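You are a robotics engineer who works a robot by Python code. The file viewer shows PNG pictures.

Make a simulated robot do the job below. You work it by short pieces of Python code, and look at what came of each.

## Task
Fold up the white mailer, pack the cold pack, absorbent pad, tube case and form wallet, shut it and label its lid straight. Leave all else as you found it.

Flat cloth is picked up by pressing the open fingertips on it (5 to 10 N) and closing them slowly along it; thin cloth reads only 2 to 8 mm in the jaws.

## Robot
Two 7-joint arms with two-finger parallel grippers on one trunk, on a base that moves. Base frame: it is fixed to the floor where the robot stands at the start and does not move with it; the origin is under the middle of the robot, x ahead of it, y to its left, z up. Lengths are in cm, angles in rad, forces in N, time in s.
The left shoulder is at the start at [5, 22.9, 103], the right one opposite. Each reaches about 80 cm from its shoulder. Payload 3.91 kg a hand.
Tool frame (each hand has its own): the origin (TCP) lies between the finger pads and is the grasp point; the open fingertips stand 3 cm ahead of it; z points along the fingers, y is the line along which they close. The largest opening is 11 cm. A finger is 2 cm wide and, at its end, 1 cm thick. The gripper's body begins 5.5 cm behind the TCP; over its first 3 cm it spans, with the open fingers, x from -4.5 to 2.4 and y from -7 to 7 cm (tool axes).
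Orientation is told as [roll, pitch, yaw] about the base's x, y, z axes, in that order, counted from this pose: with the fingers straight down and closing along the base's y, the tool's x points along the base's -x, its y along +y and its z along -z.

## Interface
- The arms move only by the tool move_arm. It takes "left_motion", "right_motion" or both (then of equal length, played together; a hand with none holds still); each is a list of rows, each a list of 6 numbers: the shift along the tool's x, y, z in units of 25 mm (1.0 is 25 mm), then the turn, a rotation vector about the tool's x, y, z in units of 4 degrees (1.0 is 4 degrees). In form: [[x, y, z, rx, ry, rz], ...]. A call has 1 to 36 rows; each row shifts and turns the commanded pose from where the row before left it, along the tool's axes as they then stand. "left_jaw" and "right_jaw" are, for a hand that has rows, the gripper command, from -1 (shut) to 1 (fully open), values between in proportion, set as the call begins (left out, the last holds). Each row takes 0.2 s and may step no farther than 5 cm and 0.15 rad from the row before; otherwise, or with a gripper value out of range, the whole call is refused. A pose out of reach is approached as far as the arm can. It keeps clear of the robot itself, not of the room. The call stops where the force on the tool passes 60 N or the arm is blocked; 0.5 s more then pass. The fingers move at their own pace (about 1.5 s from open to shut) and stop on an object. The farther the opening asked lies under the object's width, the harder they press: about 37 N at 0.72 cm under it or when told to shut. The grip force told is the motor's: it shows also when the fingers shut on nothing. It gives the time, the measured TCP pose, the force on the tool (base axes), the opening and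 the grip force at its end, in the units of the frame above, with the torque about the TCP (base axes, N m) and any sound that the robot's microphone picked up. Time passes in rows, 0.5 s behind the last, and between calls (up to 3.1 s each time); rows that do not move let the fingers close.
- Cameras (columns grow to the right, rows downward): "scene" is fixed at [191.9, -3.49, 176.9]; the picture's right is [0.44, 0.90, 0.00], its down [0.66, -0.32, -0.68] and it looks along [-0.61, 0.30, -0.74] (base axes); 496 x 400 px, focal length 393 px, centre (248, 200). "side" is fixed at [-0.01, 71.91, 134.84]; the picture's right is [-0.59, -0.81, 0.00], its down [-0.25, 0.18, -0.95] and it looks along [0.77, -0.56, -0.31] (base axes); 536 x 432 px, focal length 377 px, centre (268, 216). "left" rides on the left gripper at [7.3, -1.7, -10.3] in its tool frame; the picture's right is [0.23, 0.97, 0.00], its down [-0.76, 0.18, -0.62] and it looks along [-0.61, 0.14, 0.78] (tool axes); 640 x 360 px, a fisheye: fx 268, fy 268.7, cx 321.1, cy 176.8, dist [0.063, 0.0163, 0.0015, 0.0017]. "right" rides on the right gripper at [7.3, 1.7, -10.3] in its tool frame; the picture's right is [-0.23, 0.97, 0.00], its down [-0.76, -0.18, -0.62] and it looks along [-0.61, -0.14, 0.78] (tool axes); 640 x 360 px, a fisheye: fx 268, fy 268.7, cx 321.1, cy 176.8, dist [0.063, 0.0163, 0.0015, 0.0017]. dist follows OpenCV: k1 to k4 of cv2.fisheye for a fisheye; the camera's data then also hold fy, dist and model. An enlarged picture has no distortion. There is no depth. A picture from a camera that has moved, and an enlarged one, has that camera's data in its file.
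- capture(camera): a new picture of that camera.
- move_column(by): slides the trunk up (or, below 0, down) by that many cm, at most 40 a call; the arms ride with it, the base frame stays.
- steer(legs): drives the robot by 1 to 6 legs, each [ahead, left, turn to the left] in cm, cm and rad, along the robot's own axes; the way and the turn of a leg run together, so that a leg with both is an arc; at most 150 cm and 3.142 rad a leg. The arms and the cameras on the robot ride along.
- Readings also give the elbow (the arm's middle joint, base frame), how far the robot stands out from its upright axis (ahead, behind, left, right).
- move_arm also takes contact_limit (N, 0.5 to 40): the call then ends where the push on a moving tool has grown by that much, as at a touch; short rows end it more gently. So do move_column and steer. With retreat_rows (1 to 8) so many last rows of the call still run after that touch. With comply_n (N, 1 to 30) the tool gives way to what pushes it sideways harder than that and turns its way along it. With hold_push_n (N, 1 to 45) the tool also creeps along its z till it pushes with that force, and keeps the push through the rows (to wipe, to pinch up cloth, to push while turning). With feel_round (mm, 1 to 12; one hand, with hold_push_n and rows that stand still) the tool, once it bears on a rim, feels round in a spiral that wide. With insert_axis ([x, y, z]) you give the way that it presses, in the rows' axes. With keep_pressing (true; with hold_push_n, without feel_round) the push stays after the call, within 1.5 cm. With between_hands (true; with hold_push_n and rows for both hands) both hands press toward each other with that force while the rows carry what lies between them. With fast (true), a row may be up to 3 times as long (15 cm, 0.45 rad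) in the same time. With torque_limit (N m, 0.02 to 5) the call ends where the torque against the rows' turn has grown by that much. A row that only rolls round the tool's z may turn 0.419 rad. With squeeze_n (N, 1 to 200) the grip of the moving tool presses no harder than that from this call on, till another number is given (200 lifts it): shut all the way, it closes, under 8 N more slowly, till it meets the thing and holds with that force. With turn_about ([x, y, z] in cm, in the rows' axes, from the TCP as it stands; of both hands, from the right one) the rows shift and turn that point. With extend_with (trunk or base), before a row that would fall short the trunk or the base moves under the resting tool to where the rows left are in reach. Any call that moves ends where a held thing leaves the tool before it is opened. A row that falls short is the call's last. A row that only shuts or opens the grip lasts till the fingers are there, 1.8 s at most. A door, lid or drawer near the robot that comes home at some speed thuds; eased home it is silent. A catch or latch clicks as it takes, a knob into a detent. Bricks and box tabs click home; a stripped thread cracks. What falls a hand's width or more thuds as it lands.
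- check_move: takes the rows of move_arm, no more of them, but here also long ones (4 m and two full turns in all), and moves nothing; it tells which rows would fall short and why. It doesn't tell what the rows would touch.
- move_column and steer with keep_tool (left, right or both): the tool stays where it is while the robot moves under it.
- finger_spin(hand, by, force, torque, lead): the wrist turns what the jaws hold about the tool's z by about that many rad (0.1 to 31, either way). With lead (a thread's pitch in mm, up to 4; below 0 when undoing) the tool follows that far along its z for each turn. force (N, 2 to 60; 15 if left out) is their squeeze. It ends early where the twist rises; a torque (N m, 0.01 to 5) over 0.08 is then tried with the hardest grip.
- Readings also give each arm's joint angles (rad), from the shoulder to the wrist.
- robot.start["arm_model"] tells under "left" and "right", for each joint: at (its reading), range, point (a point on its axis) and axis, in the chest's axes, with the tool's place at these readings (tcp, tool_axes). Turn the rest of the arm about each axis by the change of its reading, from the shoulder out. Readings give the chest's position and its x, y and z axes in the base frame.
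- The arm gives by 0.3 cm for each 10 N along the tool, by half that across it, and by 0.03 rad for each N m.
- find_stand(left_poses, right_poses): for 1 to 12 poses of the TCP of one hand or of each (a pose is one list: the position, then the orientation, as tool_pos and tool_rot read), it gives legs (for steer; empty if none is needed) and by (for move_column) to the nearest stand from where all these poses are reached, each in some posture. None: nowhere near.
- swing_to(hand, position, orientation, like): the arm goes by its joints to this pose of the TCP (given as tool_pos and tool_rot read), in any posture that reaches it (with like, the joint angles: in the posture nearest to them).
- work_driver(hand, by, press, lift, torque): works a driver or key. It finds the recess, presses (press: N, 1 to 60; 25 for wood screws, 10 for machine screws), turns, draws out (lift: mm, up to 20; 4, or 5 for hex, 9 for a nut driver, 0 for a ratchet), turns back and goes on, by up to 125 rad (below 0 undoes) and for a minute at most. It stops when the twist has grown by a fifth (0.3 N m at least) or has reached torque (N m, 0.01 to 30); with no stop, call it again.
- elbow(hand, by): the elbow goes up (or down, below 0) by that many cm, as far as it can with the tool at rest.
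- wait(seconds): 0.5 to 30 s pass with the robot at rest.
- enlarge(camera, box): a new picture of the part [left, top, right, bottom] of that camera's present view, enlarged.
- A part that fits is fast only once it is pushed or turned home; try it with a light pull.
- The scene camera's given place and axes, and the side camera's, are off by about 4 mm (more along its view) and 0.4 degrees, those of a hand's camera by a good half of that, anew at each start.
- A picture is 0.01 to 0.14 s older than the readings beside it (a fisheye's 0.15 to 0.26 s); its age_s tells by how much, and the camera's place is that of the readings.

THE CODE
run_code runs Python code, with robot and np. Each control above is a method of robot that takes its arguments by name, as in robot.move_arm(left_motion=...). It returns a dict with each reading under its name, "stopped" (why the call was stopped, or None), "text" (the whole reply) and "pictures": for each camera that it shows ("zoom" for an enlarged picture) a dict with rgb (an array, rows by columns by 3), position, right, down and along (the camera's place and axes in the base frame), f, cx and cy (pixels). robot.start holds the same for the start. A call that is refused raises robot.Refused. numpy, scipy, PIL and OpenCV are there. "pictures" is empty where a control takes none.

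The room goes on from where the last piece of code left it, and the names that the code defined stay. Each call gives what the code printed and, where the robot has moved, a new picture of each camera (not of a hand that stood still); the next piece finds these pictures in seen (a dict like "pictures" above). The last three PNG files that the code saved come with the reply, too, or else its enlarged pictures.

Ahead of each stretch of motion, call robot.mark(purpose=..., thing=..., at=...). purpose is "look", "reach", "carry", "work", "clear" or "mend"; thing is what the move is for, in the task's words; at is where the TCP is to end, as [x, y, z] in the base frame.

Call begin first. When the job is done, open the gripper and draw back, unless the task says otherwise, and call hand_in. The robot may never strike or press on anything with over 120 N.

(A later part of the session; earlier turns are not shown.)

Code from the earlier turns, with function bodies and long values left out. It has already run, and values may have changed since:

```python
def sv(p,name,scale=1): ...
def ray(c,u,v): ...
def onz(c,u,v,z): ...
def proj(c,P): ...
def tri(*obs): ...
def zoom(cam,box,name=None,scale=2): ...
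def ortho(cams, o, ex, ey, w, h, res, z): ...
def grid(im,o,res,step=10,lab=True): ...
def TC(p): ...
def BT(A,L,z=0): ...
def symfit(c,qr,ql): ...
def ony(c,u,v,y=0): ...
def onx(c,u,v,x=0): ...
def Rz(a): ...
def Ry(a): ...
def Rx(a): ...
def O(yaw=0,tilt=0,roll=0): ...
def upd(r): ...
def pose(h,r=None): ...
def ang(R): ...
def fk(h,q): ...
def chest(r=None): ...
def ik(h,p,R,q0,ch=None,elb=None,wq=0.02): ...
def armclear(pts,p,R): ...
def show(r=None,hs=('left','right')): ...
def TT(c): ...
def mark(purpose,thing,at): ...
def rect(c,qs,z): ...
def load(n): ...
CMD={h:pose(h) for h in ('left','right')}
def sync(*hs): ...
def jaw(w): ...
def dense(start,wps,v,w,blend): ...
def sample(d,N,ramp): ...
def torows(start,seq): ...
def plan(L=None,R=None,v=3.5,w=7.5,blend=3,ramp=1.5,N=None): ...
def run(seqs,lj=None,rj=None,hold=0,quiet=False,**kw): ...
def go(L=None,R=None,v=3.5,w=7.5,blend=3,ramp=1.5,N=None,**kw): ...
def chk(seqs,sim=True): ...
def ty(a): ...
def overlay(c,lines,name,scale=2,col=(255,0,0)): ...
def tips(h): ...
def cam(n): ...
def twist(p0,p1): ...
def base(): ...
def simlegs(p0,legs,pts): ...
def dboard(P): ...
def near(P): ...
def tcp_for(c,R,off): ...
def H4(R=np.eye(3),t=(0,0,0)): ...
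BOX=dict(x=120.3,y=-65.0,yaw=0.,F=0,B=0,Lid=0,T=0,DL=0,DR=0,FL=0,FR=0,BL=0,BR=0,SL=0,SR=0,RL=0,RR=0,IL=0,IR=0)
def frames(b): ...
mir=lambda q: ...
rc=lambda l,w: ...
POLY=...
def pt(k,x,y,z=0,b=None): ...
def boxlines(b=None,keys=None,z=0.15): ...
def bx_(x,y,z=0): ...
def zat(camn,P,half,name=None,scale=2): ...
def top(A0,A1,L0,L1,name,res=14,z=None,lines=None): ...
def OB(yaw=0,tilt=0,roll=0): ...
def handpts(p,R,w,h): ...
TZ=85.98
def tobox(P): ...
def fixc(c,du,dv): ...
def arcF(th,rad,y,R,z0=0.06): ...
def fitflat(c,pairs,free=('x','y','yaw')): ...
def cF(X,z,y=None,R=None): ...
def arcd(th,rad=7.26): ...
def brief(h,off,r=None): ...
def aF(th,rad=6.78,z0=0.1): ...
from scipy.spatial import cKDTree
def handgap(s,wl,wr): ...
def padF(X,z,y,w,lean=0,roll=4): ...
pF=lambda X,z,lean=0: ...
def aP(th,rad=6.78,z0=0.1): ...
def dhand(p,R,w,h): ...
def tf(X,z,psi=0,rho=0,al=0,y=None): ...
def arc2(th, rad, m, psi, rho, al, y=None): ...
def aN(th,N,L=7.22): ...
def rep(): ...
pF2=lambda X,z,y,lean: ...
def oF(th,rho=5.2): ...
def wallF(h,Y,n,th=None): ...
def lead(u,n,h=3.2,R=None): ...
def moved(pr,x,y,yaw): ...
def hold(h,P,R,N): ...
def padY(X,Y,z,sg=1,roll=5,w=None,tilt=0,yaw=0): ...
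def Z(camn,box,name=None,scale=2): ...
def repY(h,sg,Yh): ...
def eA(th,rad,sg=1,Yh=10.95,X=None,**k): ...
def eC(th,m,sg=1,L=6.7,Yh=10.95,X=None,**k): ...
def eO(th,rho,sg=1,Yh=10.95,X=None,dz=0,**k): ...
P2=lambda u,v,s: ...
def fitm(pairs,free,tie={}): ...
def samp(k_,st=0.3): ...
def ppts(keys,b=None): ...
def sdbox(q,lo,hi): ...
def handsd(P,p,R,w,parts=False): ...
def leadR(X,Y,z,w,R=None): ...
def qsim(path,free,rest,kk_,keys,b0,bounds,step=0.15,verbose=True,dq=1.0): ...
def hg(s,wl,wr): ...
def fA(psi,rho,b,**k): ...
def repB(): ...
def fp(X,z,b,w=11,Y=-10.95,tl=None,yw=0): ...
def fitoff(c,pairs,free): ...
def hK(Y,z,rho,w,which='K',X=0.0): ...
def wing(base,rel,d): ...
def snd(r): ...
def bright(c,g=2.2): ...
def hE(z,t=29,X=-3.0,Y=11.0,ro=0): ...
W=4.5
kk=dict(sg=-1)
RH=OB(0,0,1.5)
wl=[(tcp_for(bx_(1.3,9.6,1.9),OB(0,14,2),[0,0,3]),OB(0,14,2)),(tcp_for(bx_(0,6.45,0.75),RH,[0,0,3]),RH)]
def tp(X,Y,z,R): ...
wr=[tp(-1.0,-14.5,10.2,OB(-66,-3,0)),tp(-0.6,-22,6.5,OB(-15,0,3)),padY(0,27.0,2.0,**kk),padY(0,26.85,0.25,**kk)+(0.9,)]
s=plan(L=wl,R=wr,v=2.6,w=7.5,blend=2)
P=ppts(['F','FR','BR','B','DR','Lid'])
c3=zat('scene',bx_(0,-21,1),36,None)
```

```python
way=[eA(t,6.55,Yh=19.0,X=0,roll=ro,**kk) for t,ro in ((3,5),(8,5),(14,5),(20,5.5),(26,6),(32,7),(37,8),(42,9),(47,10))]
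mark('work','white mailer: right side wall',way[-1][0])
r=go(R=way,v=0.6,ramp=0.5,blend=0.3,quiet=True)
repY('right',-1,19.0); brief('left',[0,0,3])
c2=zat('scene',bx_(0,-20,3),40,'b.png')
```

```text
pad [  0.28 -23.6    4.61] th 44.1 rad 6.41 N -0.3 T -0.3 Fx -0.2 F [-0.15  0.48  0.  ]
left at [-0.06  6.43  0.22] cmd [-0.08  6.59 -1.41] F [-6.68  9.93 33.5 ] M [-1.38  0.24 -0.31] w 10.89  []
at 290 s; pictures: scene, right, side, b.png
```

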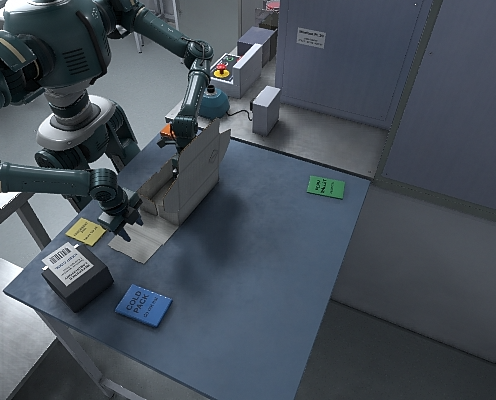

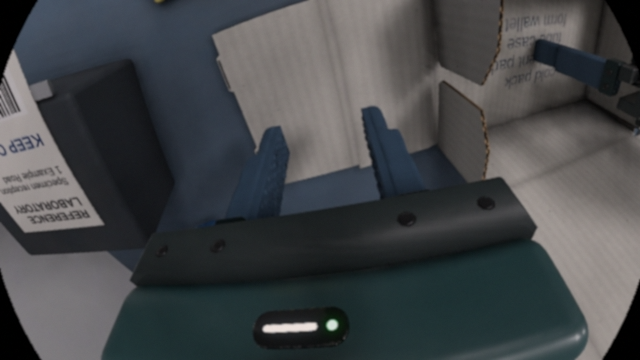

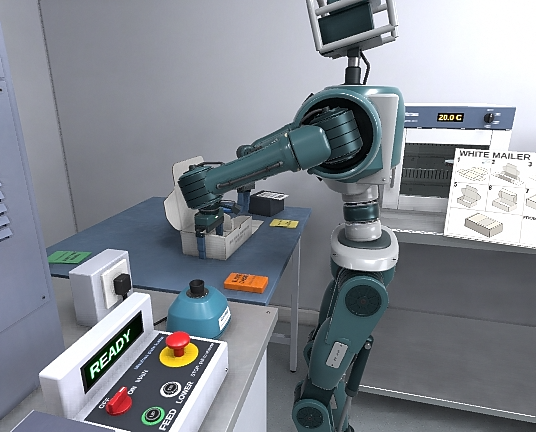

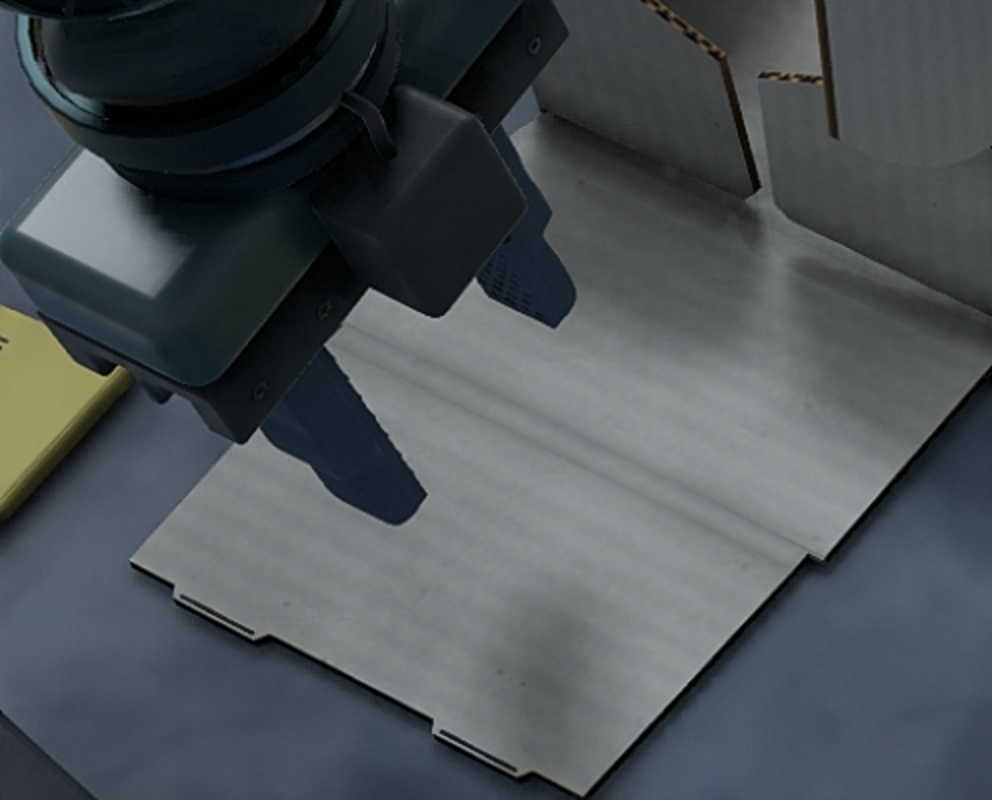

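```python
overlay(c2,boxlines(keys=['floor','SR','RR','IR'])+tips('right'),'a.png',scale=1.3)
cA=zat('scene',bx_(5,-25,0),14,None);overlay(bright(cA,1.4),boxlines(keys=['SR','RR','IR']),'b.png',scale=1.1)
print(POLY['IR'])
```

```text
[(0, -6.85), (7.0, -6.55), (7.0, -5.2), (7.3, -5.1), (7.3, -2.5), (7.0, -2.4), (7.0, 2.4), (7.3, 2.5), (7.3, 5.1), (7.0, 5.2), (7.0, 6.55), (0, 6.85)]
at 290 s; pictures: a.png, b.png
```

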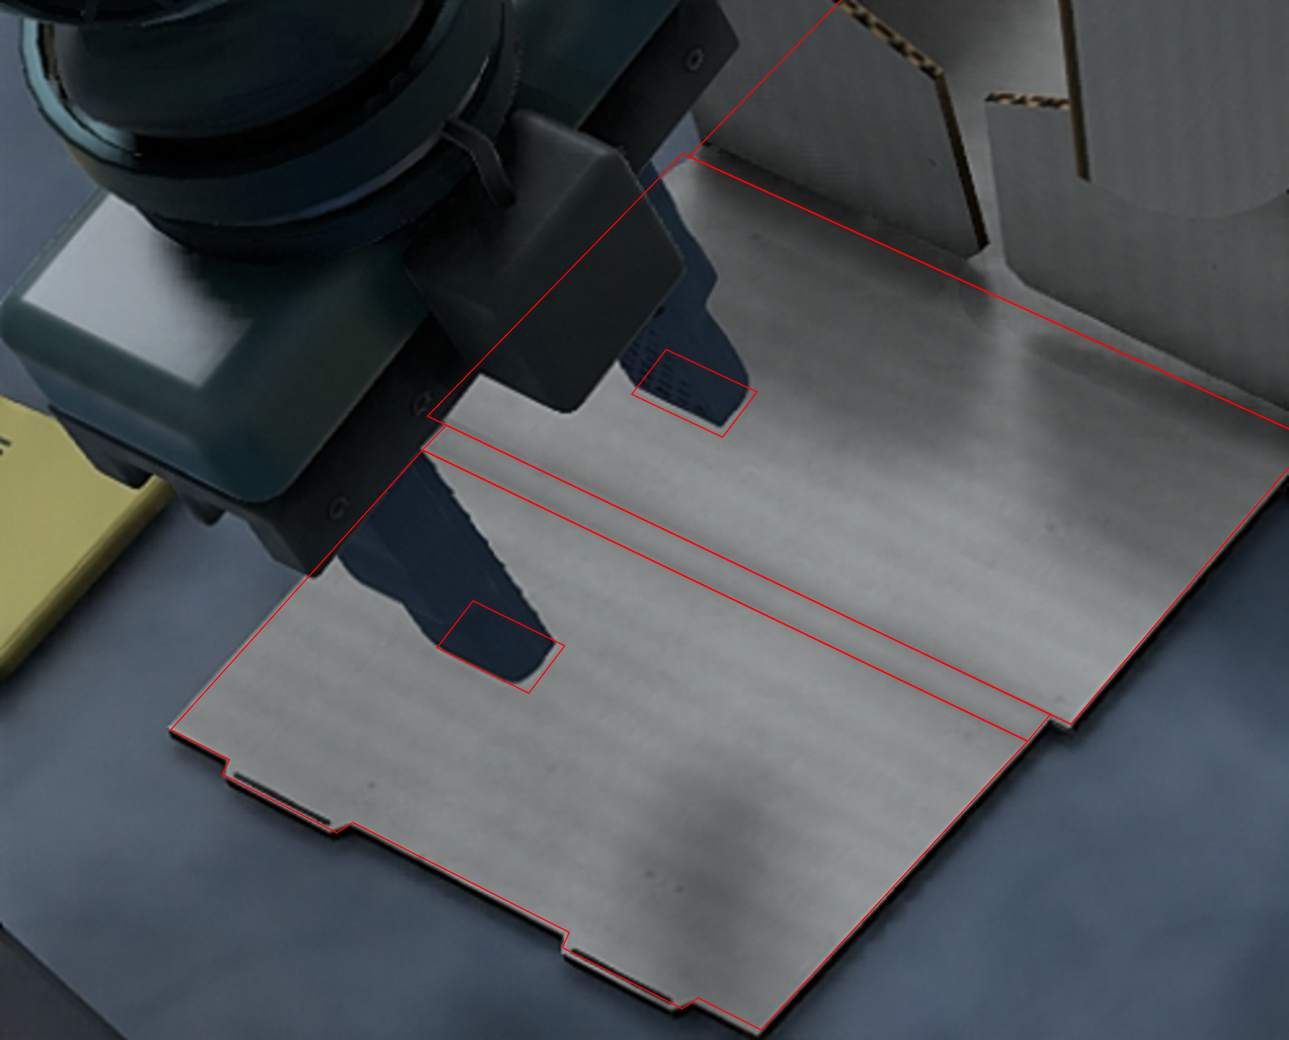

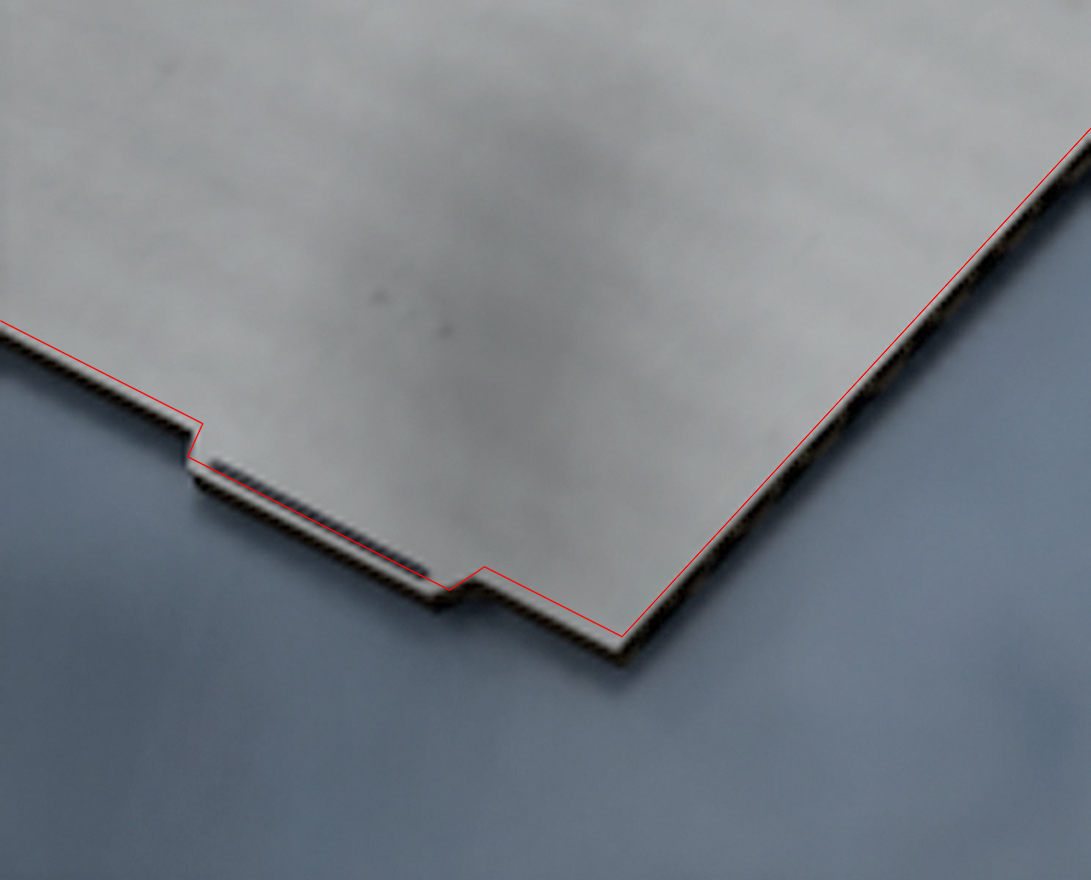

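```python
BOX.update(y=-54.72)
sync('right')
way=[padY(0,26.4,3.0,roll=6,**kk),padY(0,26.9,1.2,**kk),padY(0,26.85,0.25,**kk)+(0.6,),padY(0,26.7,-0.35,**kk)+(0.35,)]
mark('mend','white mailer: right side wall',way[-1][0])
r=go(R=way,v=1.8,ramp=0.7,blend=0.5,hold=1,quiet=True)
repY('right',-1,19.0)
a=Z('right',[235,95,325,175]);sv(bright(a,1.3),'a.png',0.8)
cA=zat('scene',bx_(0,-26.5,1),12,None);overlay(bright(cA,1.5),boxlines(keys=['IR'])+tips('right'),'b.png',scale=1.0)
```

```text
pad [  0.07 -26.87   0.14] th -0.1 rad 7.87 N 1.2 T -7.4 Fx -1.8 F [-1.81 -1.16  7.4 ]
at 292 s; pictures: scene, right, side, a.png, b.png
```

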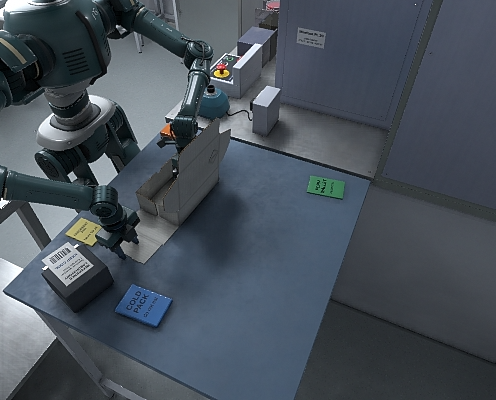

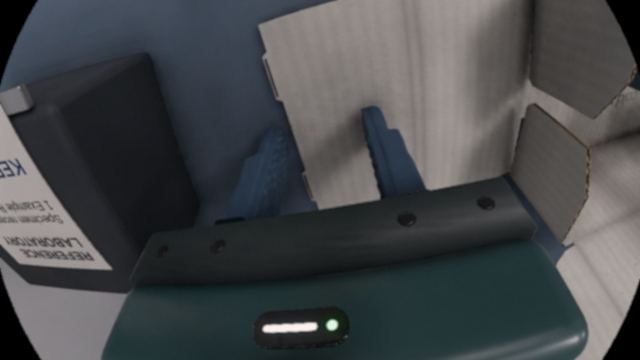

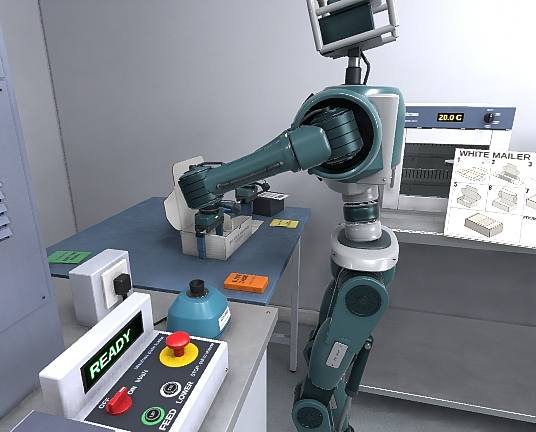

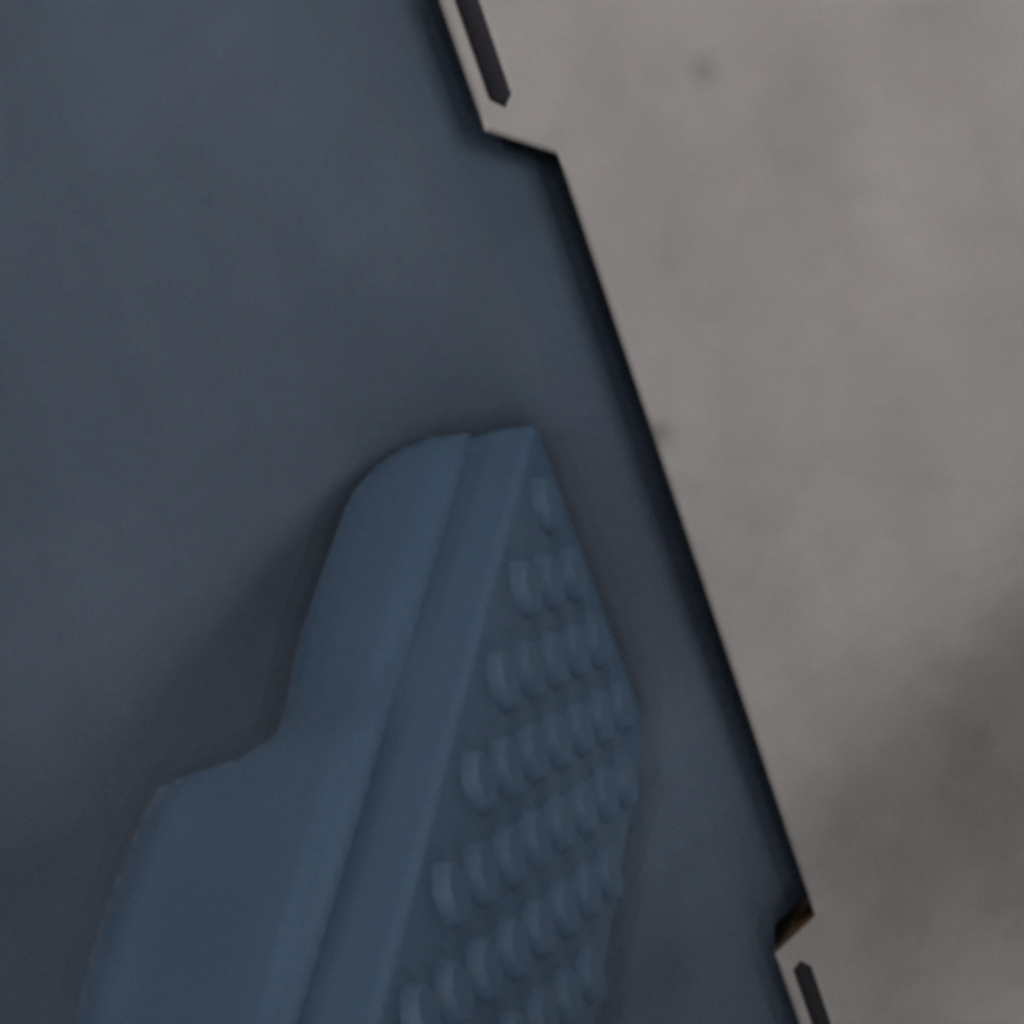

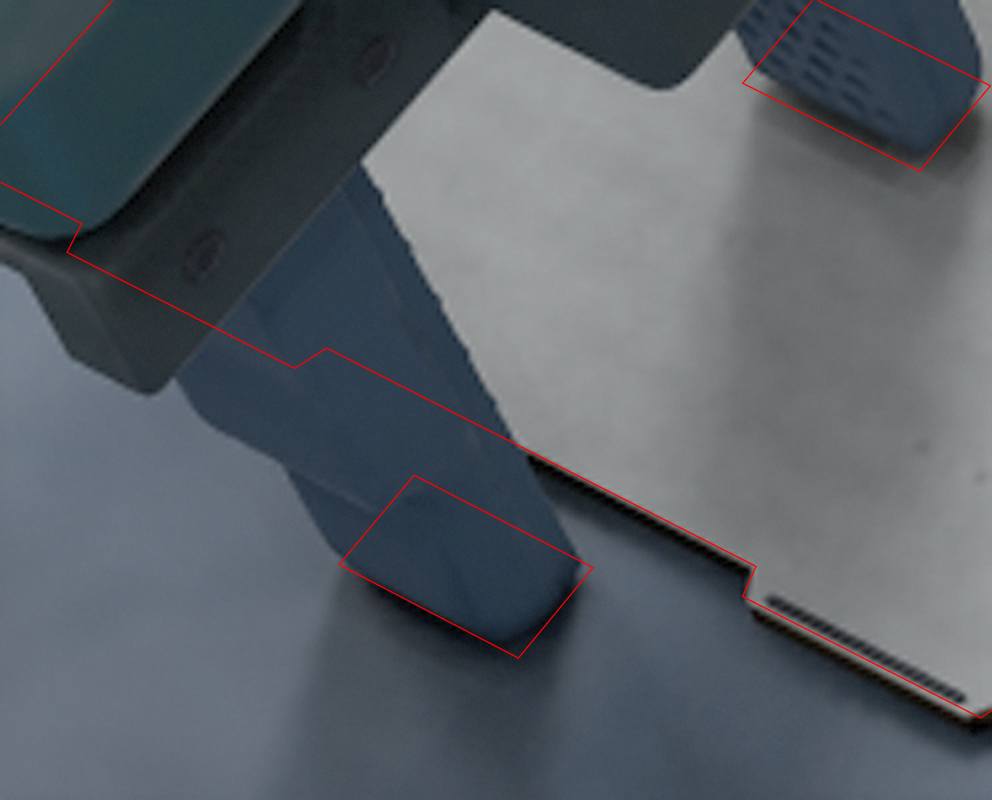

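```python
print(ang(pose('right')[1]))
W=8.0
k2=dict(sg=-1,roll=4.0)
seq=[padY(0,28.3,0.15,**k2),padY(0,27.7,0.15,**k2),padY(0,27.1,0.05,**k2),padY(0,26.6,-0.1,**k2),padY(0,26.2,-0.15,**k2),padY(0,25.85,-0.15,**k2),padY(0,25.62,-0.12,**k2)]
mark('mend','white mailer: right side wall',seq[-1][0])
r=run({'right':seq},rj=W,quiet=True);repY('right',-1,19.0);print(ang(pose('right')[1]),r['right_grip_width']);brief('right',[0,4,3])
a=Z('right',[190,105,280,185]);sv(bright(a,1.3),'a.png',0.8)
```

```text
[-3.75 -0.17  4.87]
  pad [  0.09 -26.21   0.06] th -0.7 rad 7.21 N 10.9 T -1.6 Fx 0.8 F [  0.82 -10.9    1.5 ]
[-4.15 -0.23  3.15] 8.13
right at [  0.18 -18.15   0.5 ] cmd [  0.   -17.64   0.44] F [  0.82 -10.9    1.5 ] M [-0.38 -0.01  0.05] w 8.13  []
at 293 s; pictures: scene, right, side, a.png
```

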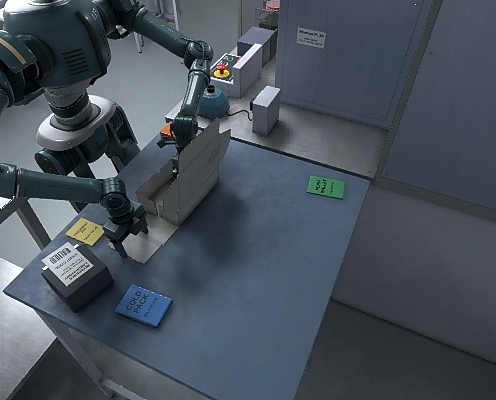

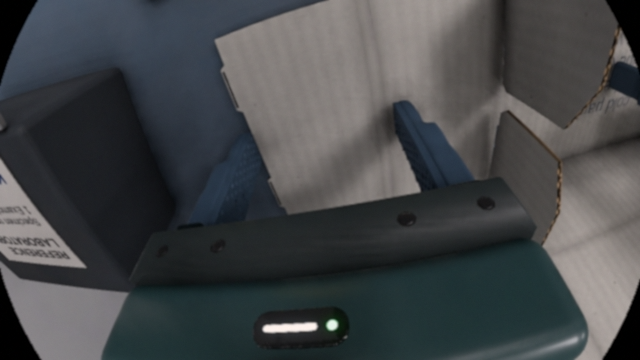

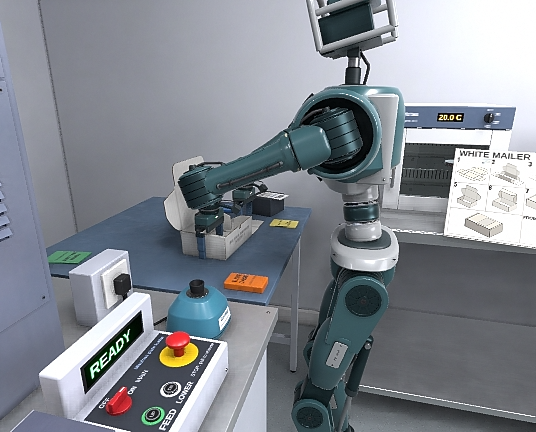

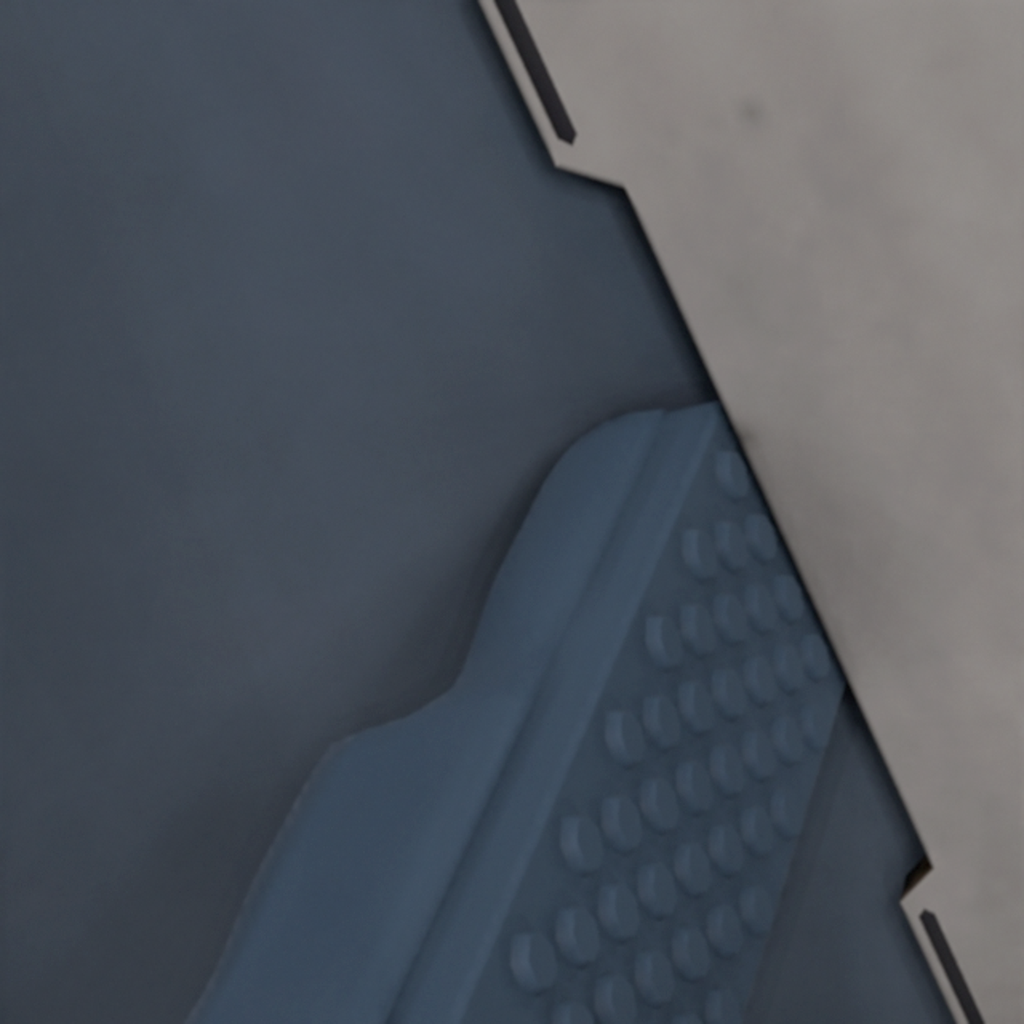

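```python
way=[eA(t,rad,Yh=19.0,X=0,**k2) for t,rad in ((1,6.62),(5,6.66),(11,6.72),(17,6.78),(23,6.8))]
mark('mend','white mailer: right side wall',way[-1][0])
r=run({'right':way},quiet=True);repY('right',-1,19.0)
a=Z('right',[190,105,280,185]);sv(bright(a,1.3),'a.png',0.8)
c2=zat('scene',bx_(0,-20,3),36,None);overlay(c2,boxlines(keys=['SR','RR','IR'])+tips('right'),'b.png',scale=1.1)
```

```text
pad [  0.1  -25.77   2.99] th 22.8 rad 7.35 N 8.7 T 1.8 Fx 3.0 F [ 2.97 -8.75  1.7 ]
at 295 s; pictures: scene, right, side, a.png, b.png
```

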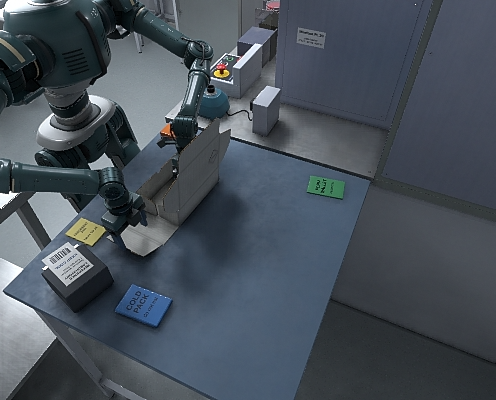

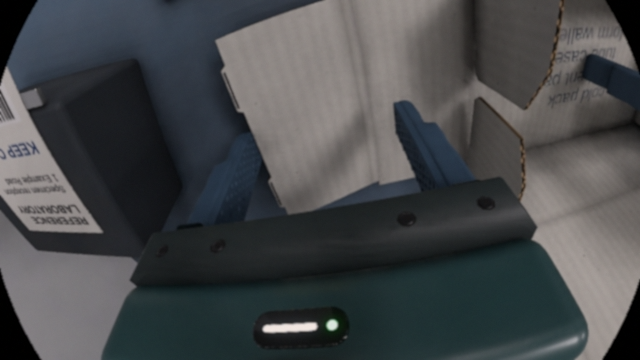

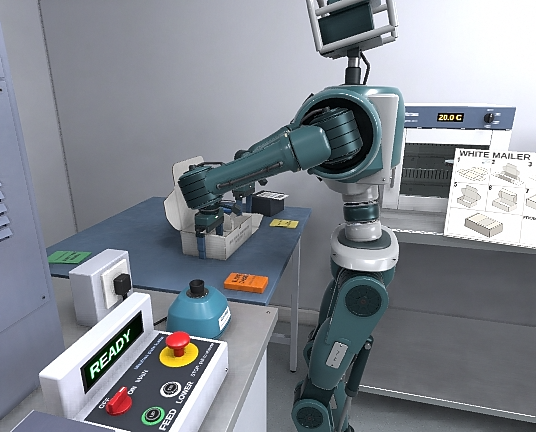

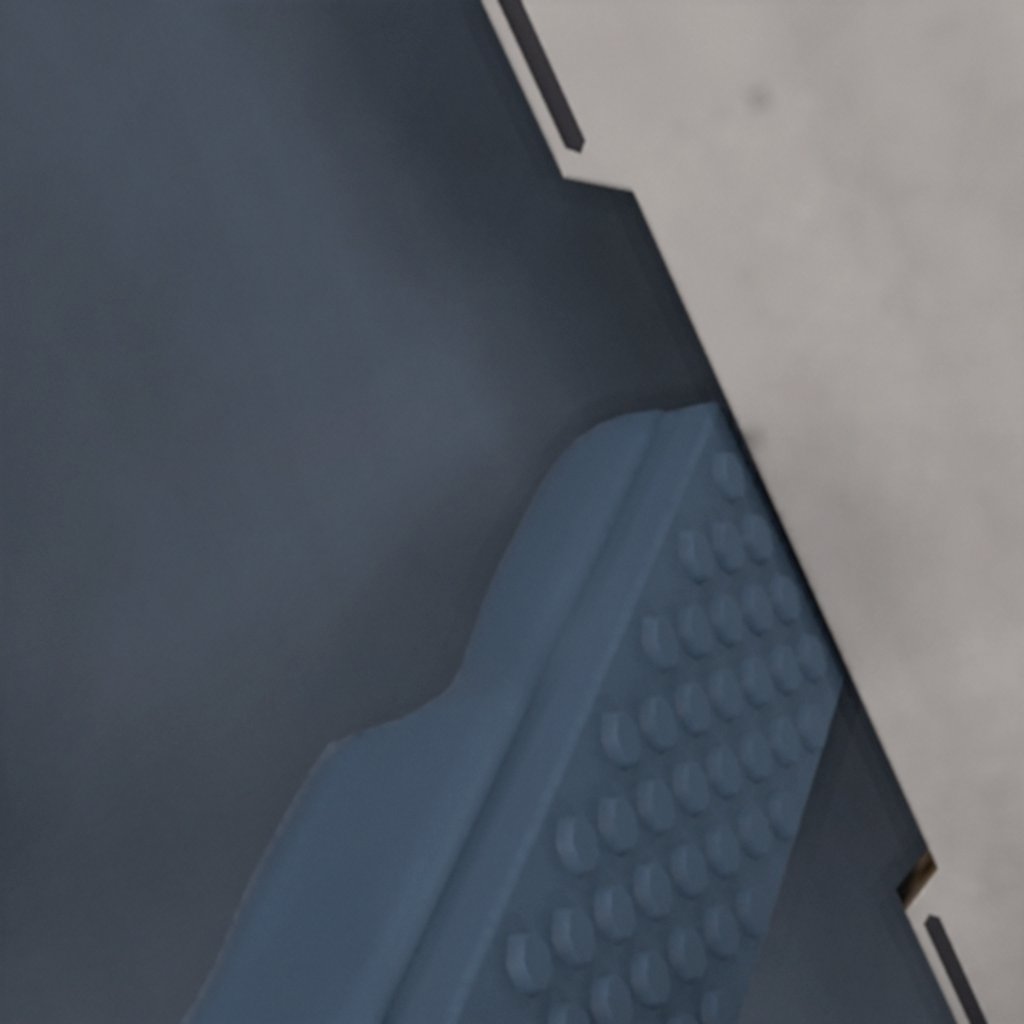

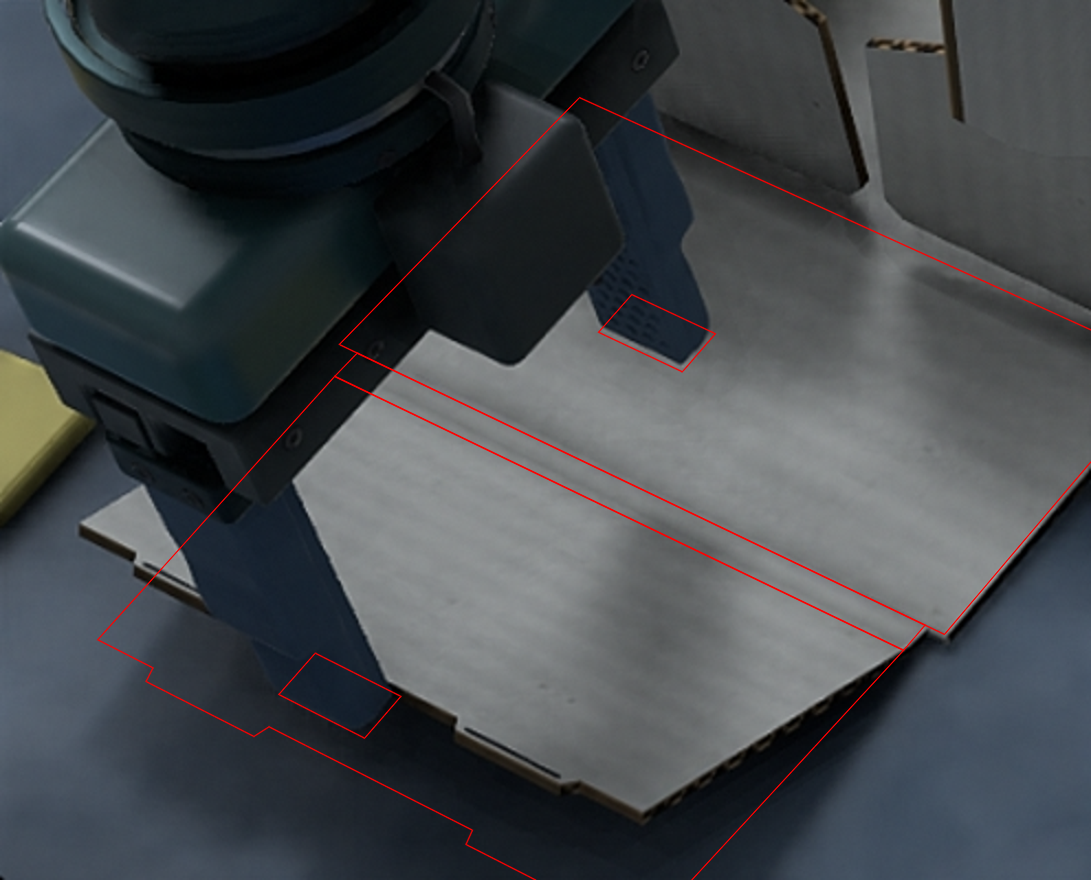

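```python
way=[eA(t,rad,Yh=19.0,X=0.18,**k2) for t,rad in ((27,6.78),(33,6.75),(40,6.7),(47,6.66),(53,6.62))]
mark('work','white mailer: right side wall',way[-1][0])
r=run({'right':way},quiet=True);repY('right',-1,19.0)
a=Z('right',[190,105,280,185]);sv(bright(a,1.3),'a.png',0.8)
c2=zat('scene',bx_(0,-20,3),36,None);overlay(c2,boxlines(keys=['SR','RR','IR'])+tips('right'),'b.png',scale=1.1)
```

```text
pad [  0.07 -22.94   5.67] th 54.4 rad 6.78 N 0.4 T -1.1 Fx 0.3 F [0.33 0.63 1.  ]
at 296 s; pictures: scene, right, side, a.png, b.png
```

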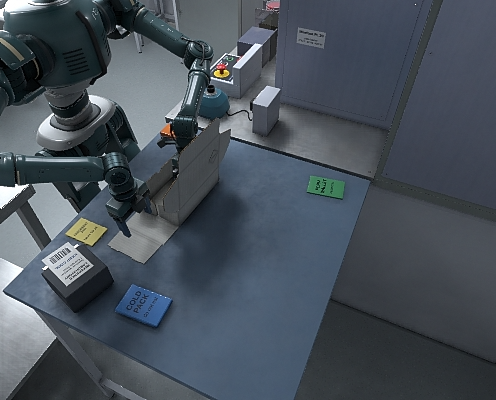

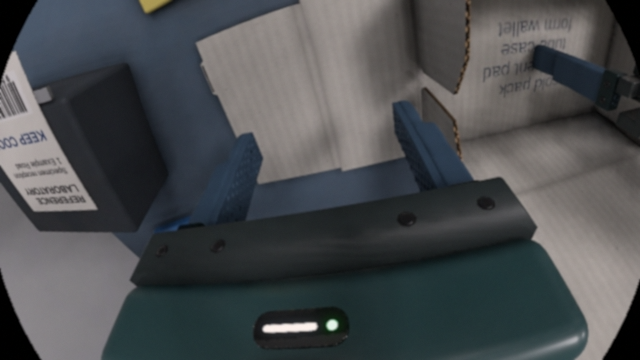

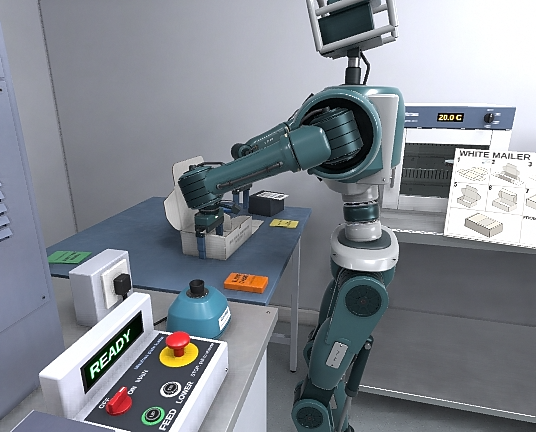

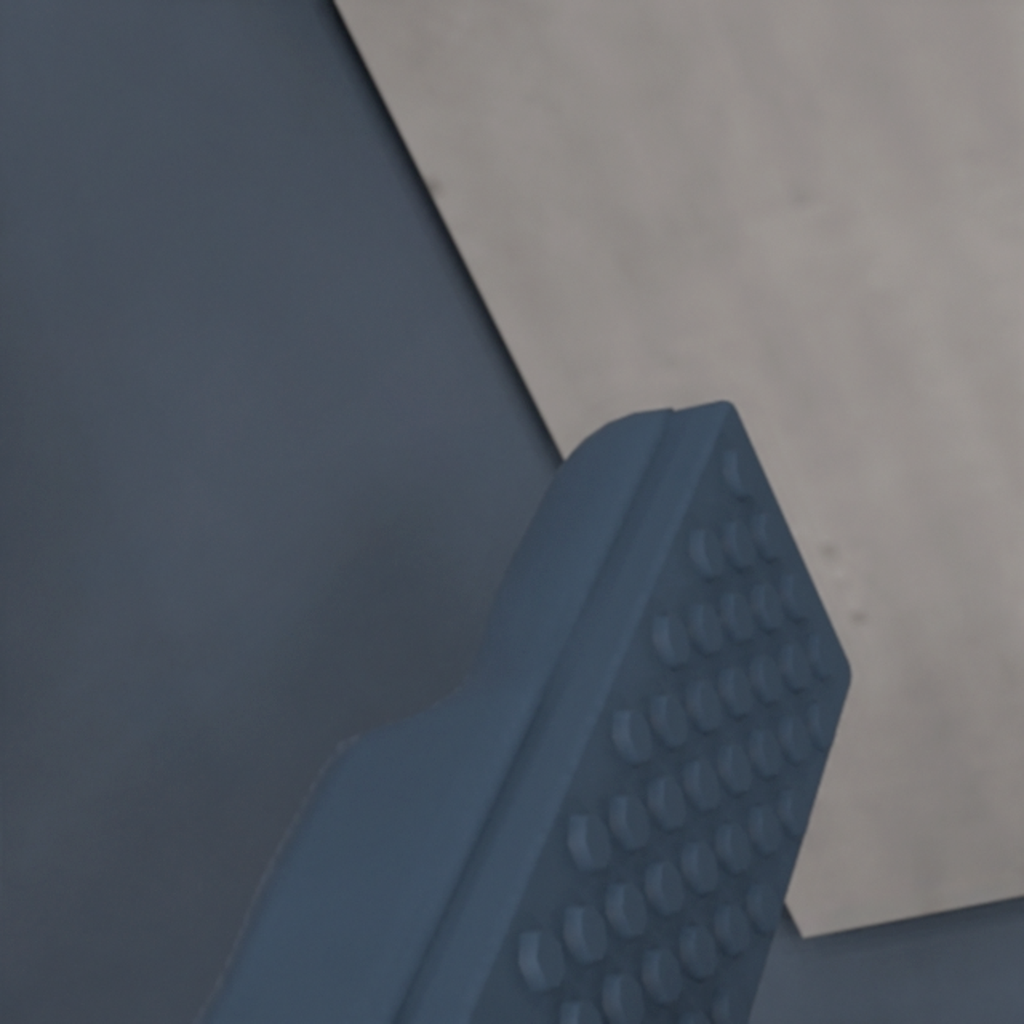

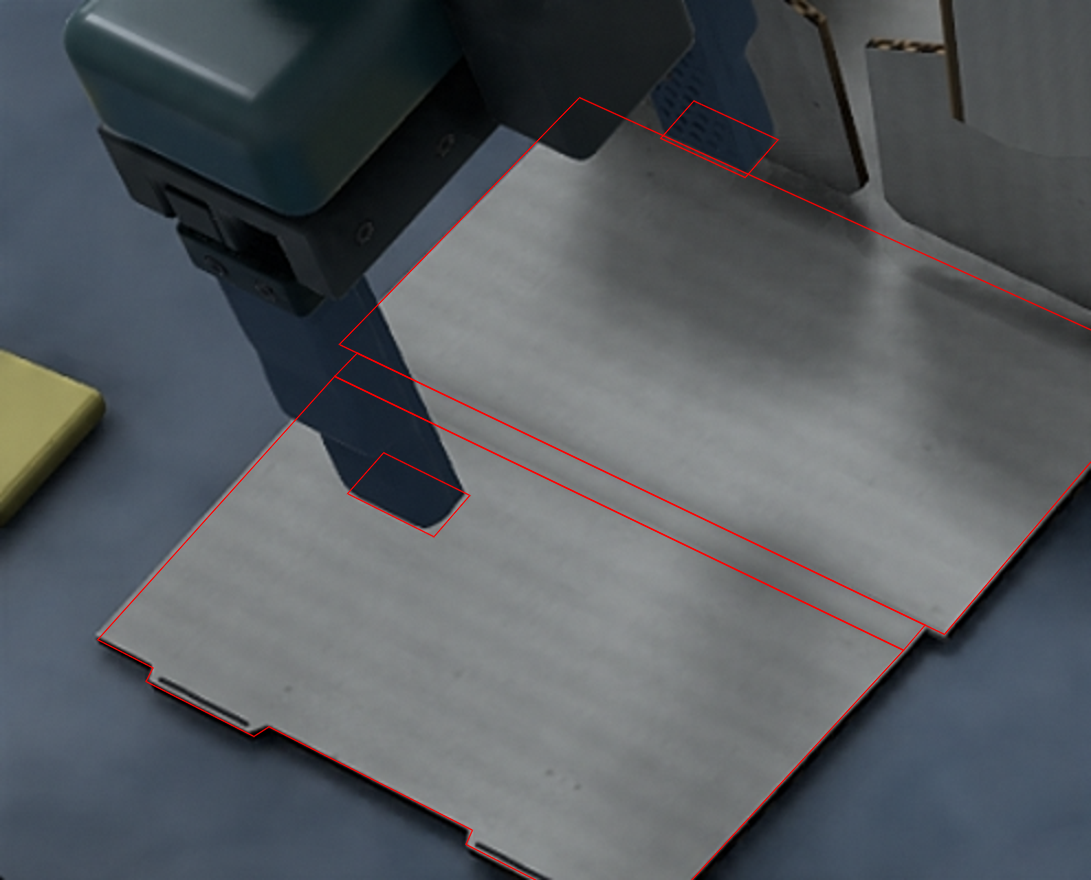

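```python
sync('right')
R0b=OB(0,0,0)
pL,RL_=CMD['left']
sL=[(pL+[0,0,1.3],RL_),tp(0,6.5,0.9,RH),tp(0,8.0,1.05,R0b),tp(0,9.8,1.05,R0b),tp(0,10.8,1.0,R0b),tp(0,11.03,1.0,R0b)]
k3=dict(sg=-1,roll=10)
sR=plan(R=[padY(0.1,26.3,4.6,roll=8,**kk),padY(0.1,27.1,2.4,**k3)],v=2,ramp=1,blend=1,N=6)['right']
mark('mend','white mailer: left side wall',sL[-1][0])
r=run({'left':sL,'right':sR},quiet=True);brief('left',[0,0,3]);repY('right',-1,19.0);print(ang(pose('left')[1]))
sync('left')
def tiltL(a,dz=0,dy=0):
    c=bx_(0,11.45,0);Q=Rz(BOX['yaw'])@Rx(-a)@Rz(-BOX['yaw']);p,R=tp(0,11.03+dy,1.0+dz,R0b)
    return (c+Q@(p-c),Q@R)
seq=[tiltL(0)]*7+[tiltL(0.8,-0.1),tiltL(1.8,-0.3),tiltL(2.6,-0.6),tiltL(3.0,-0.9)]
mark('mend','white mailer, tipped a little',seq[-1][0])
r=run({'left':seq},lj=0,quiet=True);brief('left',[0,0,3]);print(ang(pose('left')[1]),r['left_grip_force'])
c2=zat('scene',bx_(0,-20,1),36,None);overlay(c2,boxlines(keys=['SR','RR','IR'])+tips('right'),'b.png',scale=1.1)
c=zat('side',bx_(0,0,3),60,'a.png')
```

```text
left at [ 0.03 10.96  0.91] cmd [ 0.   11.03  1.  ] F [-0.49  0.35 -0.4 ] M [ 0.    0.02 -0.03] w 10.98  []
  pad [  0.38 -26.88   2.29] th 15.2 rad 8.16 N 0.1 T -0.2 Fx -0.3 F [-0.28 -0.05  0.2 ]
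[-3.63  0.11  0.29]
left at [ 0.17 11.07  0.87] cmd [ 0.   11.04  0.12] F [-1.83  4.5  19.  ] M [ 0.24  0.18 -0.02] w 0.87  []
[-3.58 -0.06 -2.75] 37.5
at 301 s; pictures: scene, right, left, side, b.png, a.png
```

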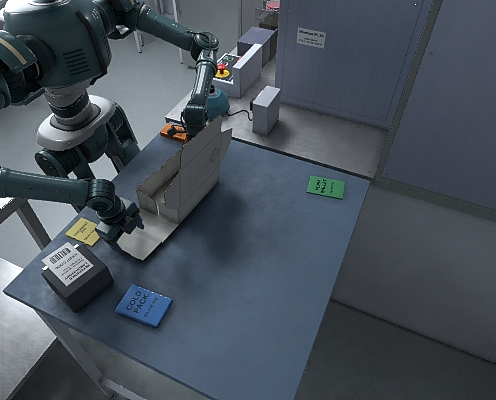

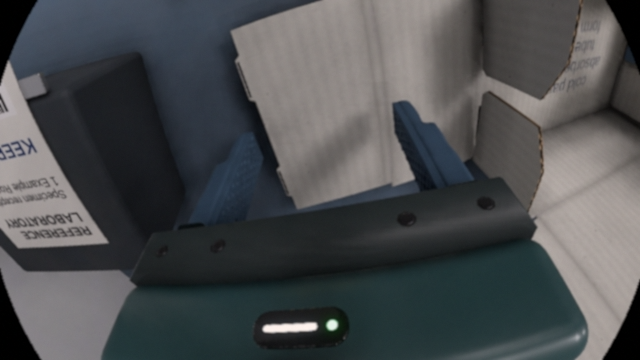

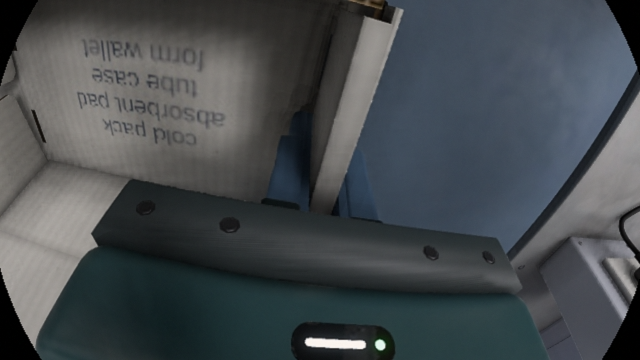

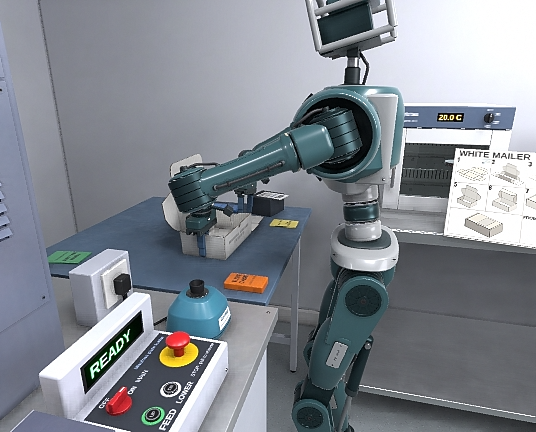

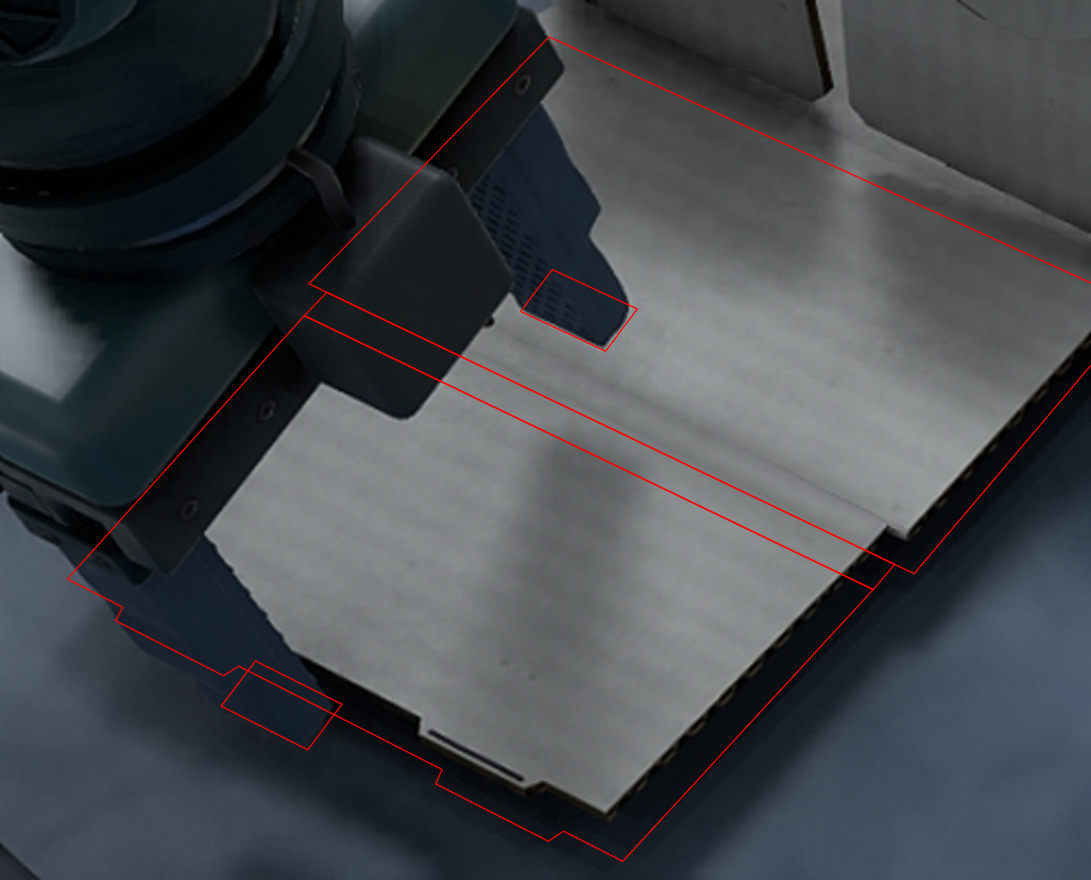

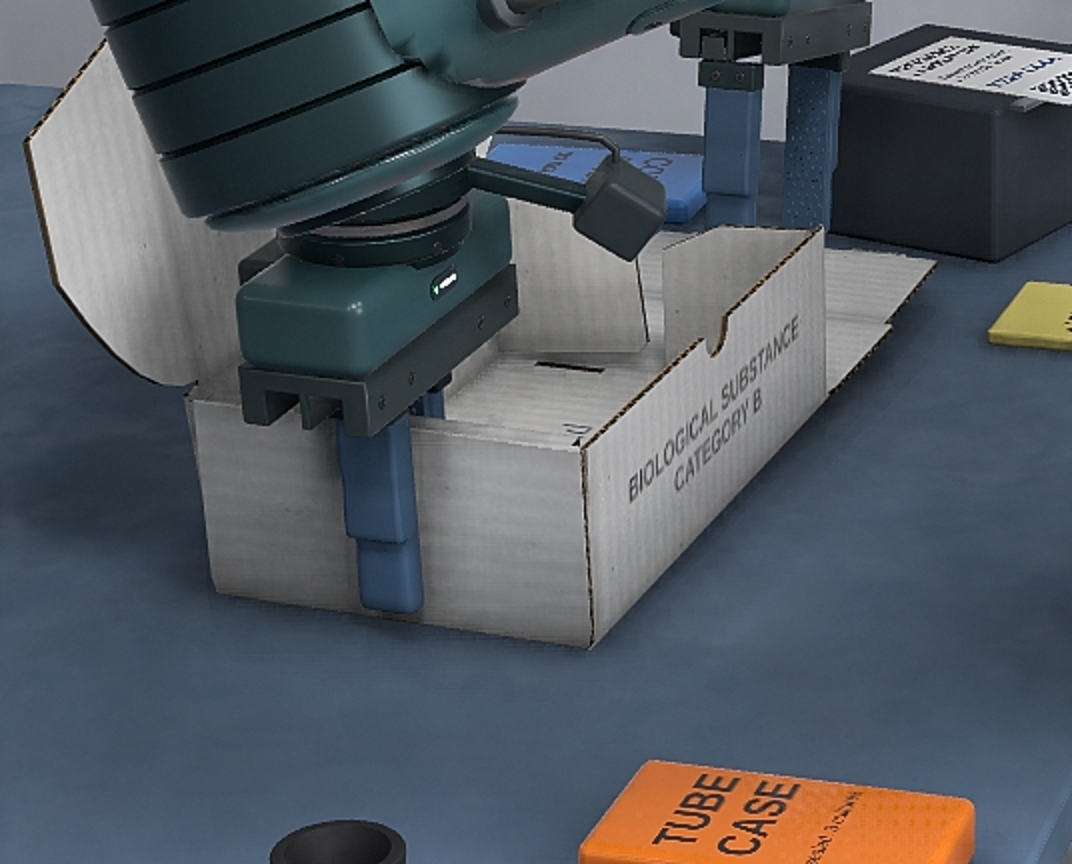

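```python
cr=cam('right');sv(cr,'a.png',2)
def ray(c,u,v):
    p=onz(c,u,v,TZ);return c['position'],(p-c['position'])/np.linalg.norm(p-c['position'])
for nm,(u,v),X,Y in (('tip',(607,812),6.55,-26.26),('rim',(906,532),7.3,-18.6)):
    for z in (0.8,1.2,1.6,2.0,2.4):
        print(nm,z,tobox(onz(c2,*P2(u,v,1.1),TZ+z)))
```

```text
Traceback (most recent call last):
  File "code166", line 3, in ray
    p=onz(c,u,v,TZ);return c['position'],(p-c['position'])/np.linalg.norm(p-c['position'])
  File "code3", line 16, in onz
    o,d=ray(c,u,v); return o+d*(z-o[2])/d[2]
        ~~~^^^^^^^
  File "code166", line 3, in ray
    p=onz(c,u,v,TZ);return c['position'],(p-c['position'])/np.linalg.norm(p-c['position'])
  File "code3", line 16, in onz
    o,d=ray(c,u,v); return o+d*(z-o[2])/d[2]
        ~~~^^^^^^^
RecursionError: maximum recursion depth exceeded
at 301 s; pictures: a.png
```

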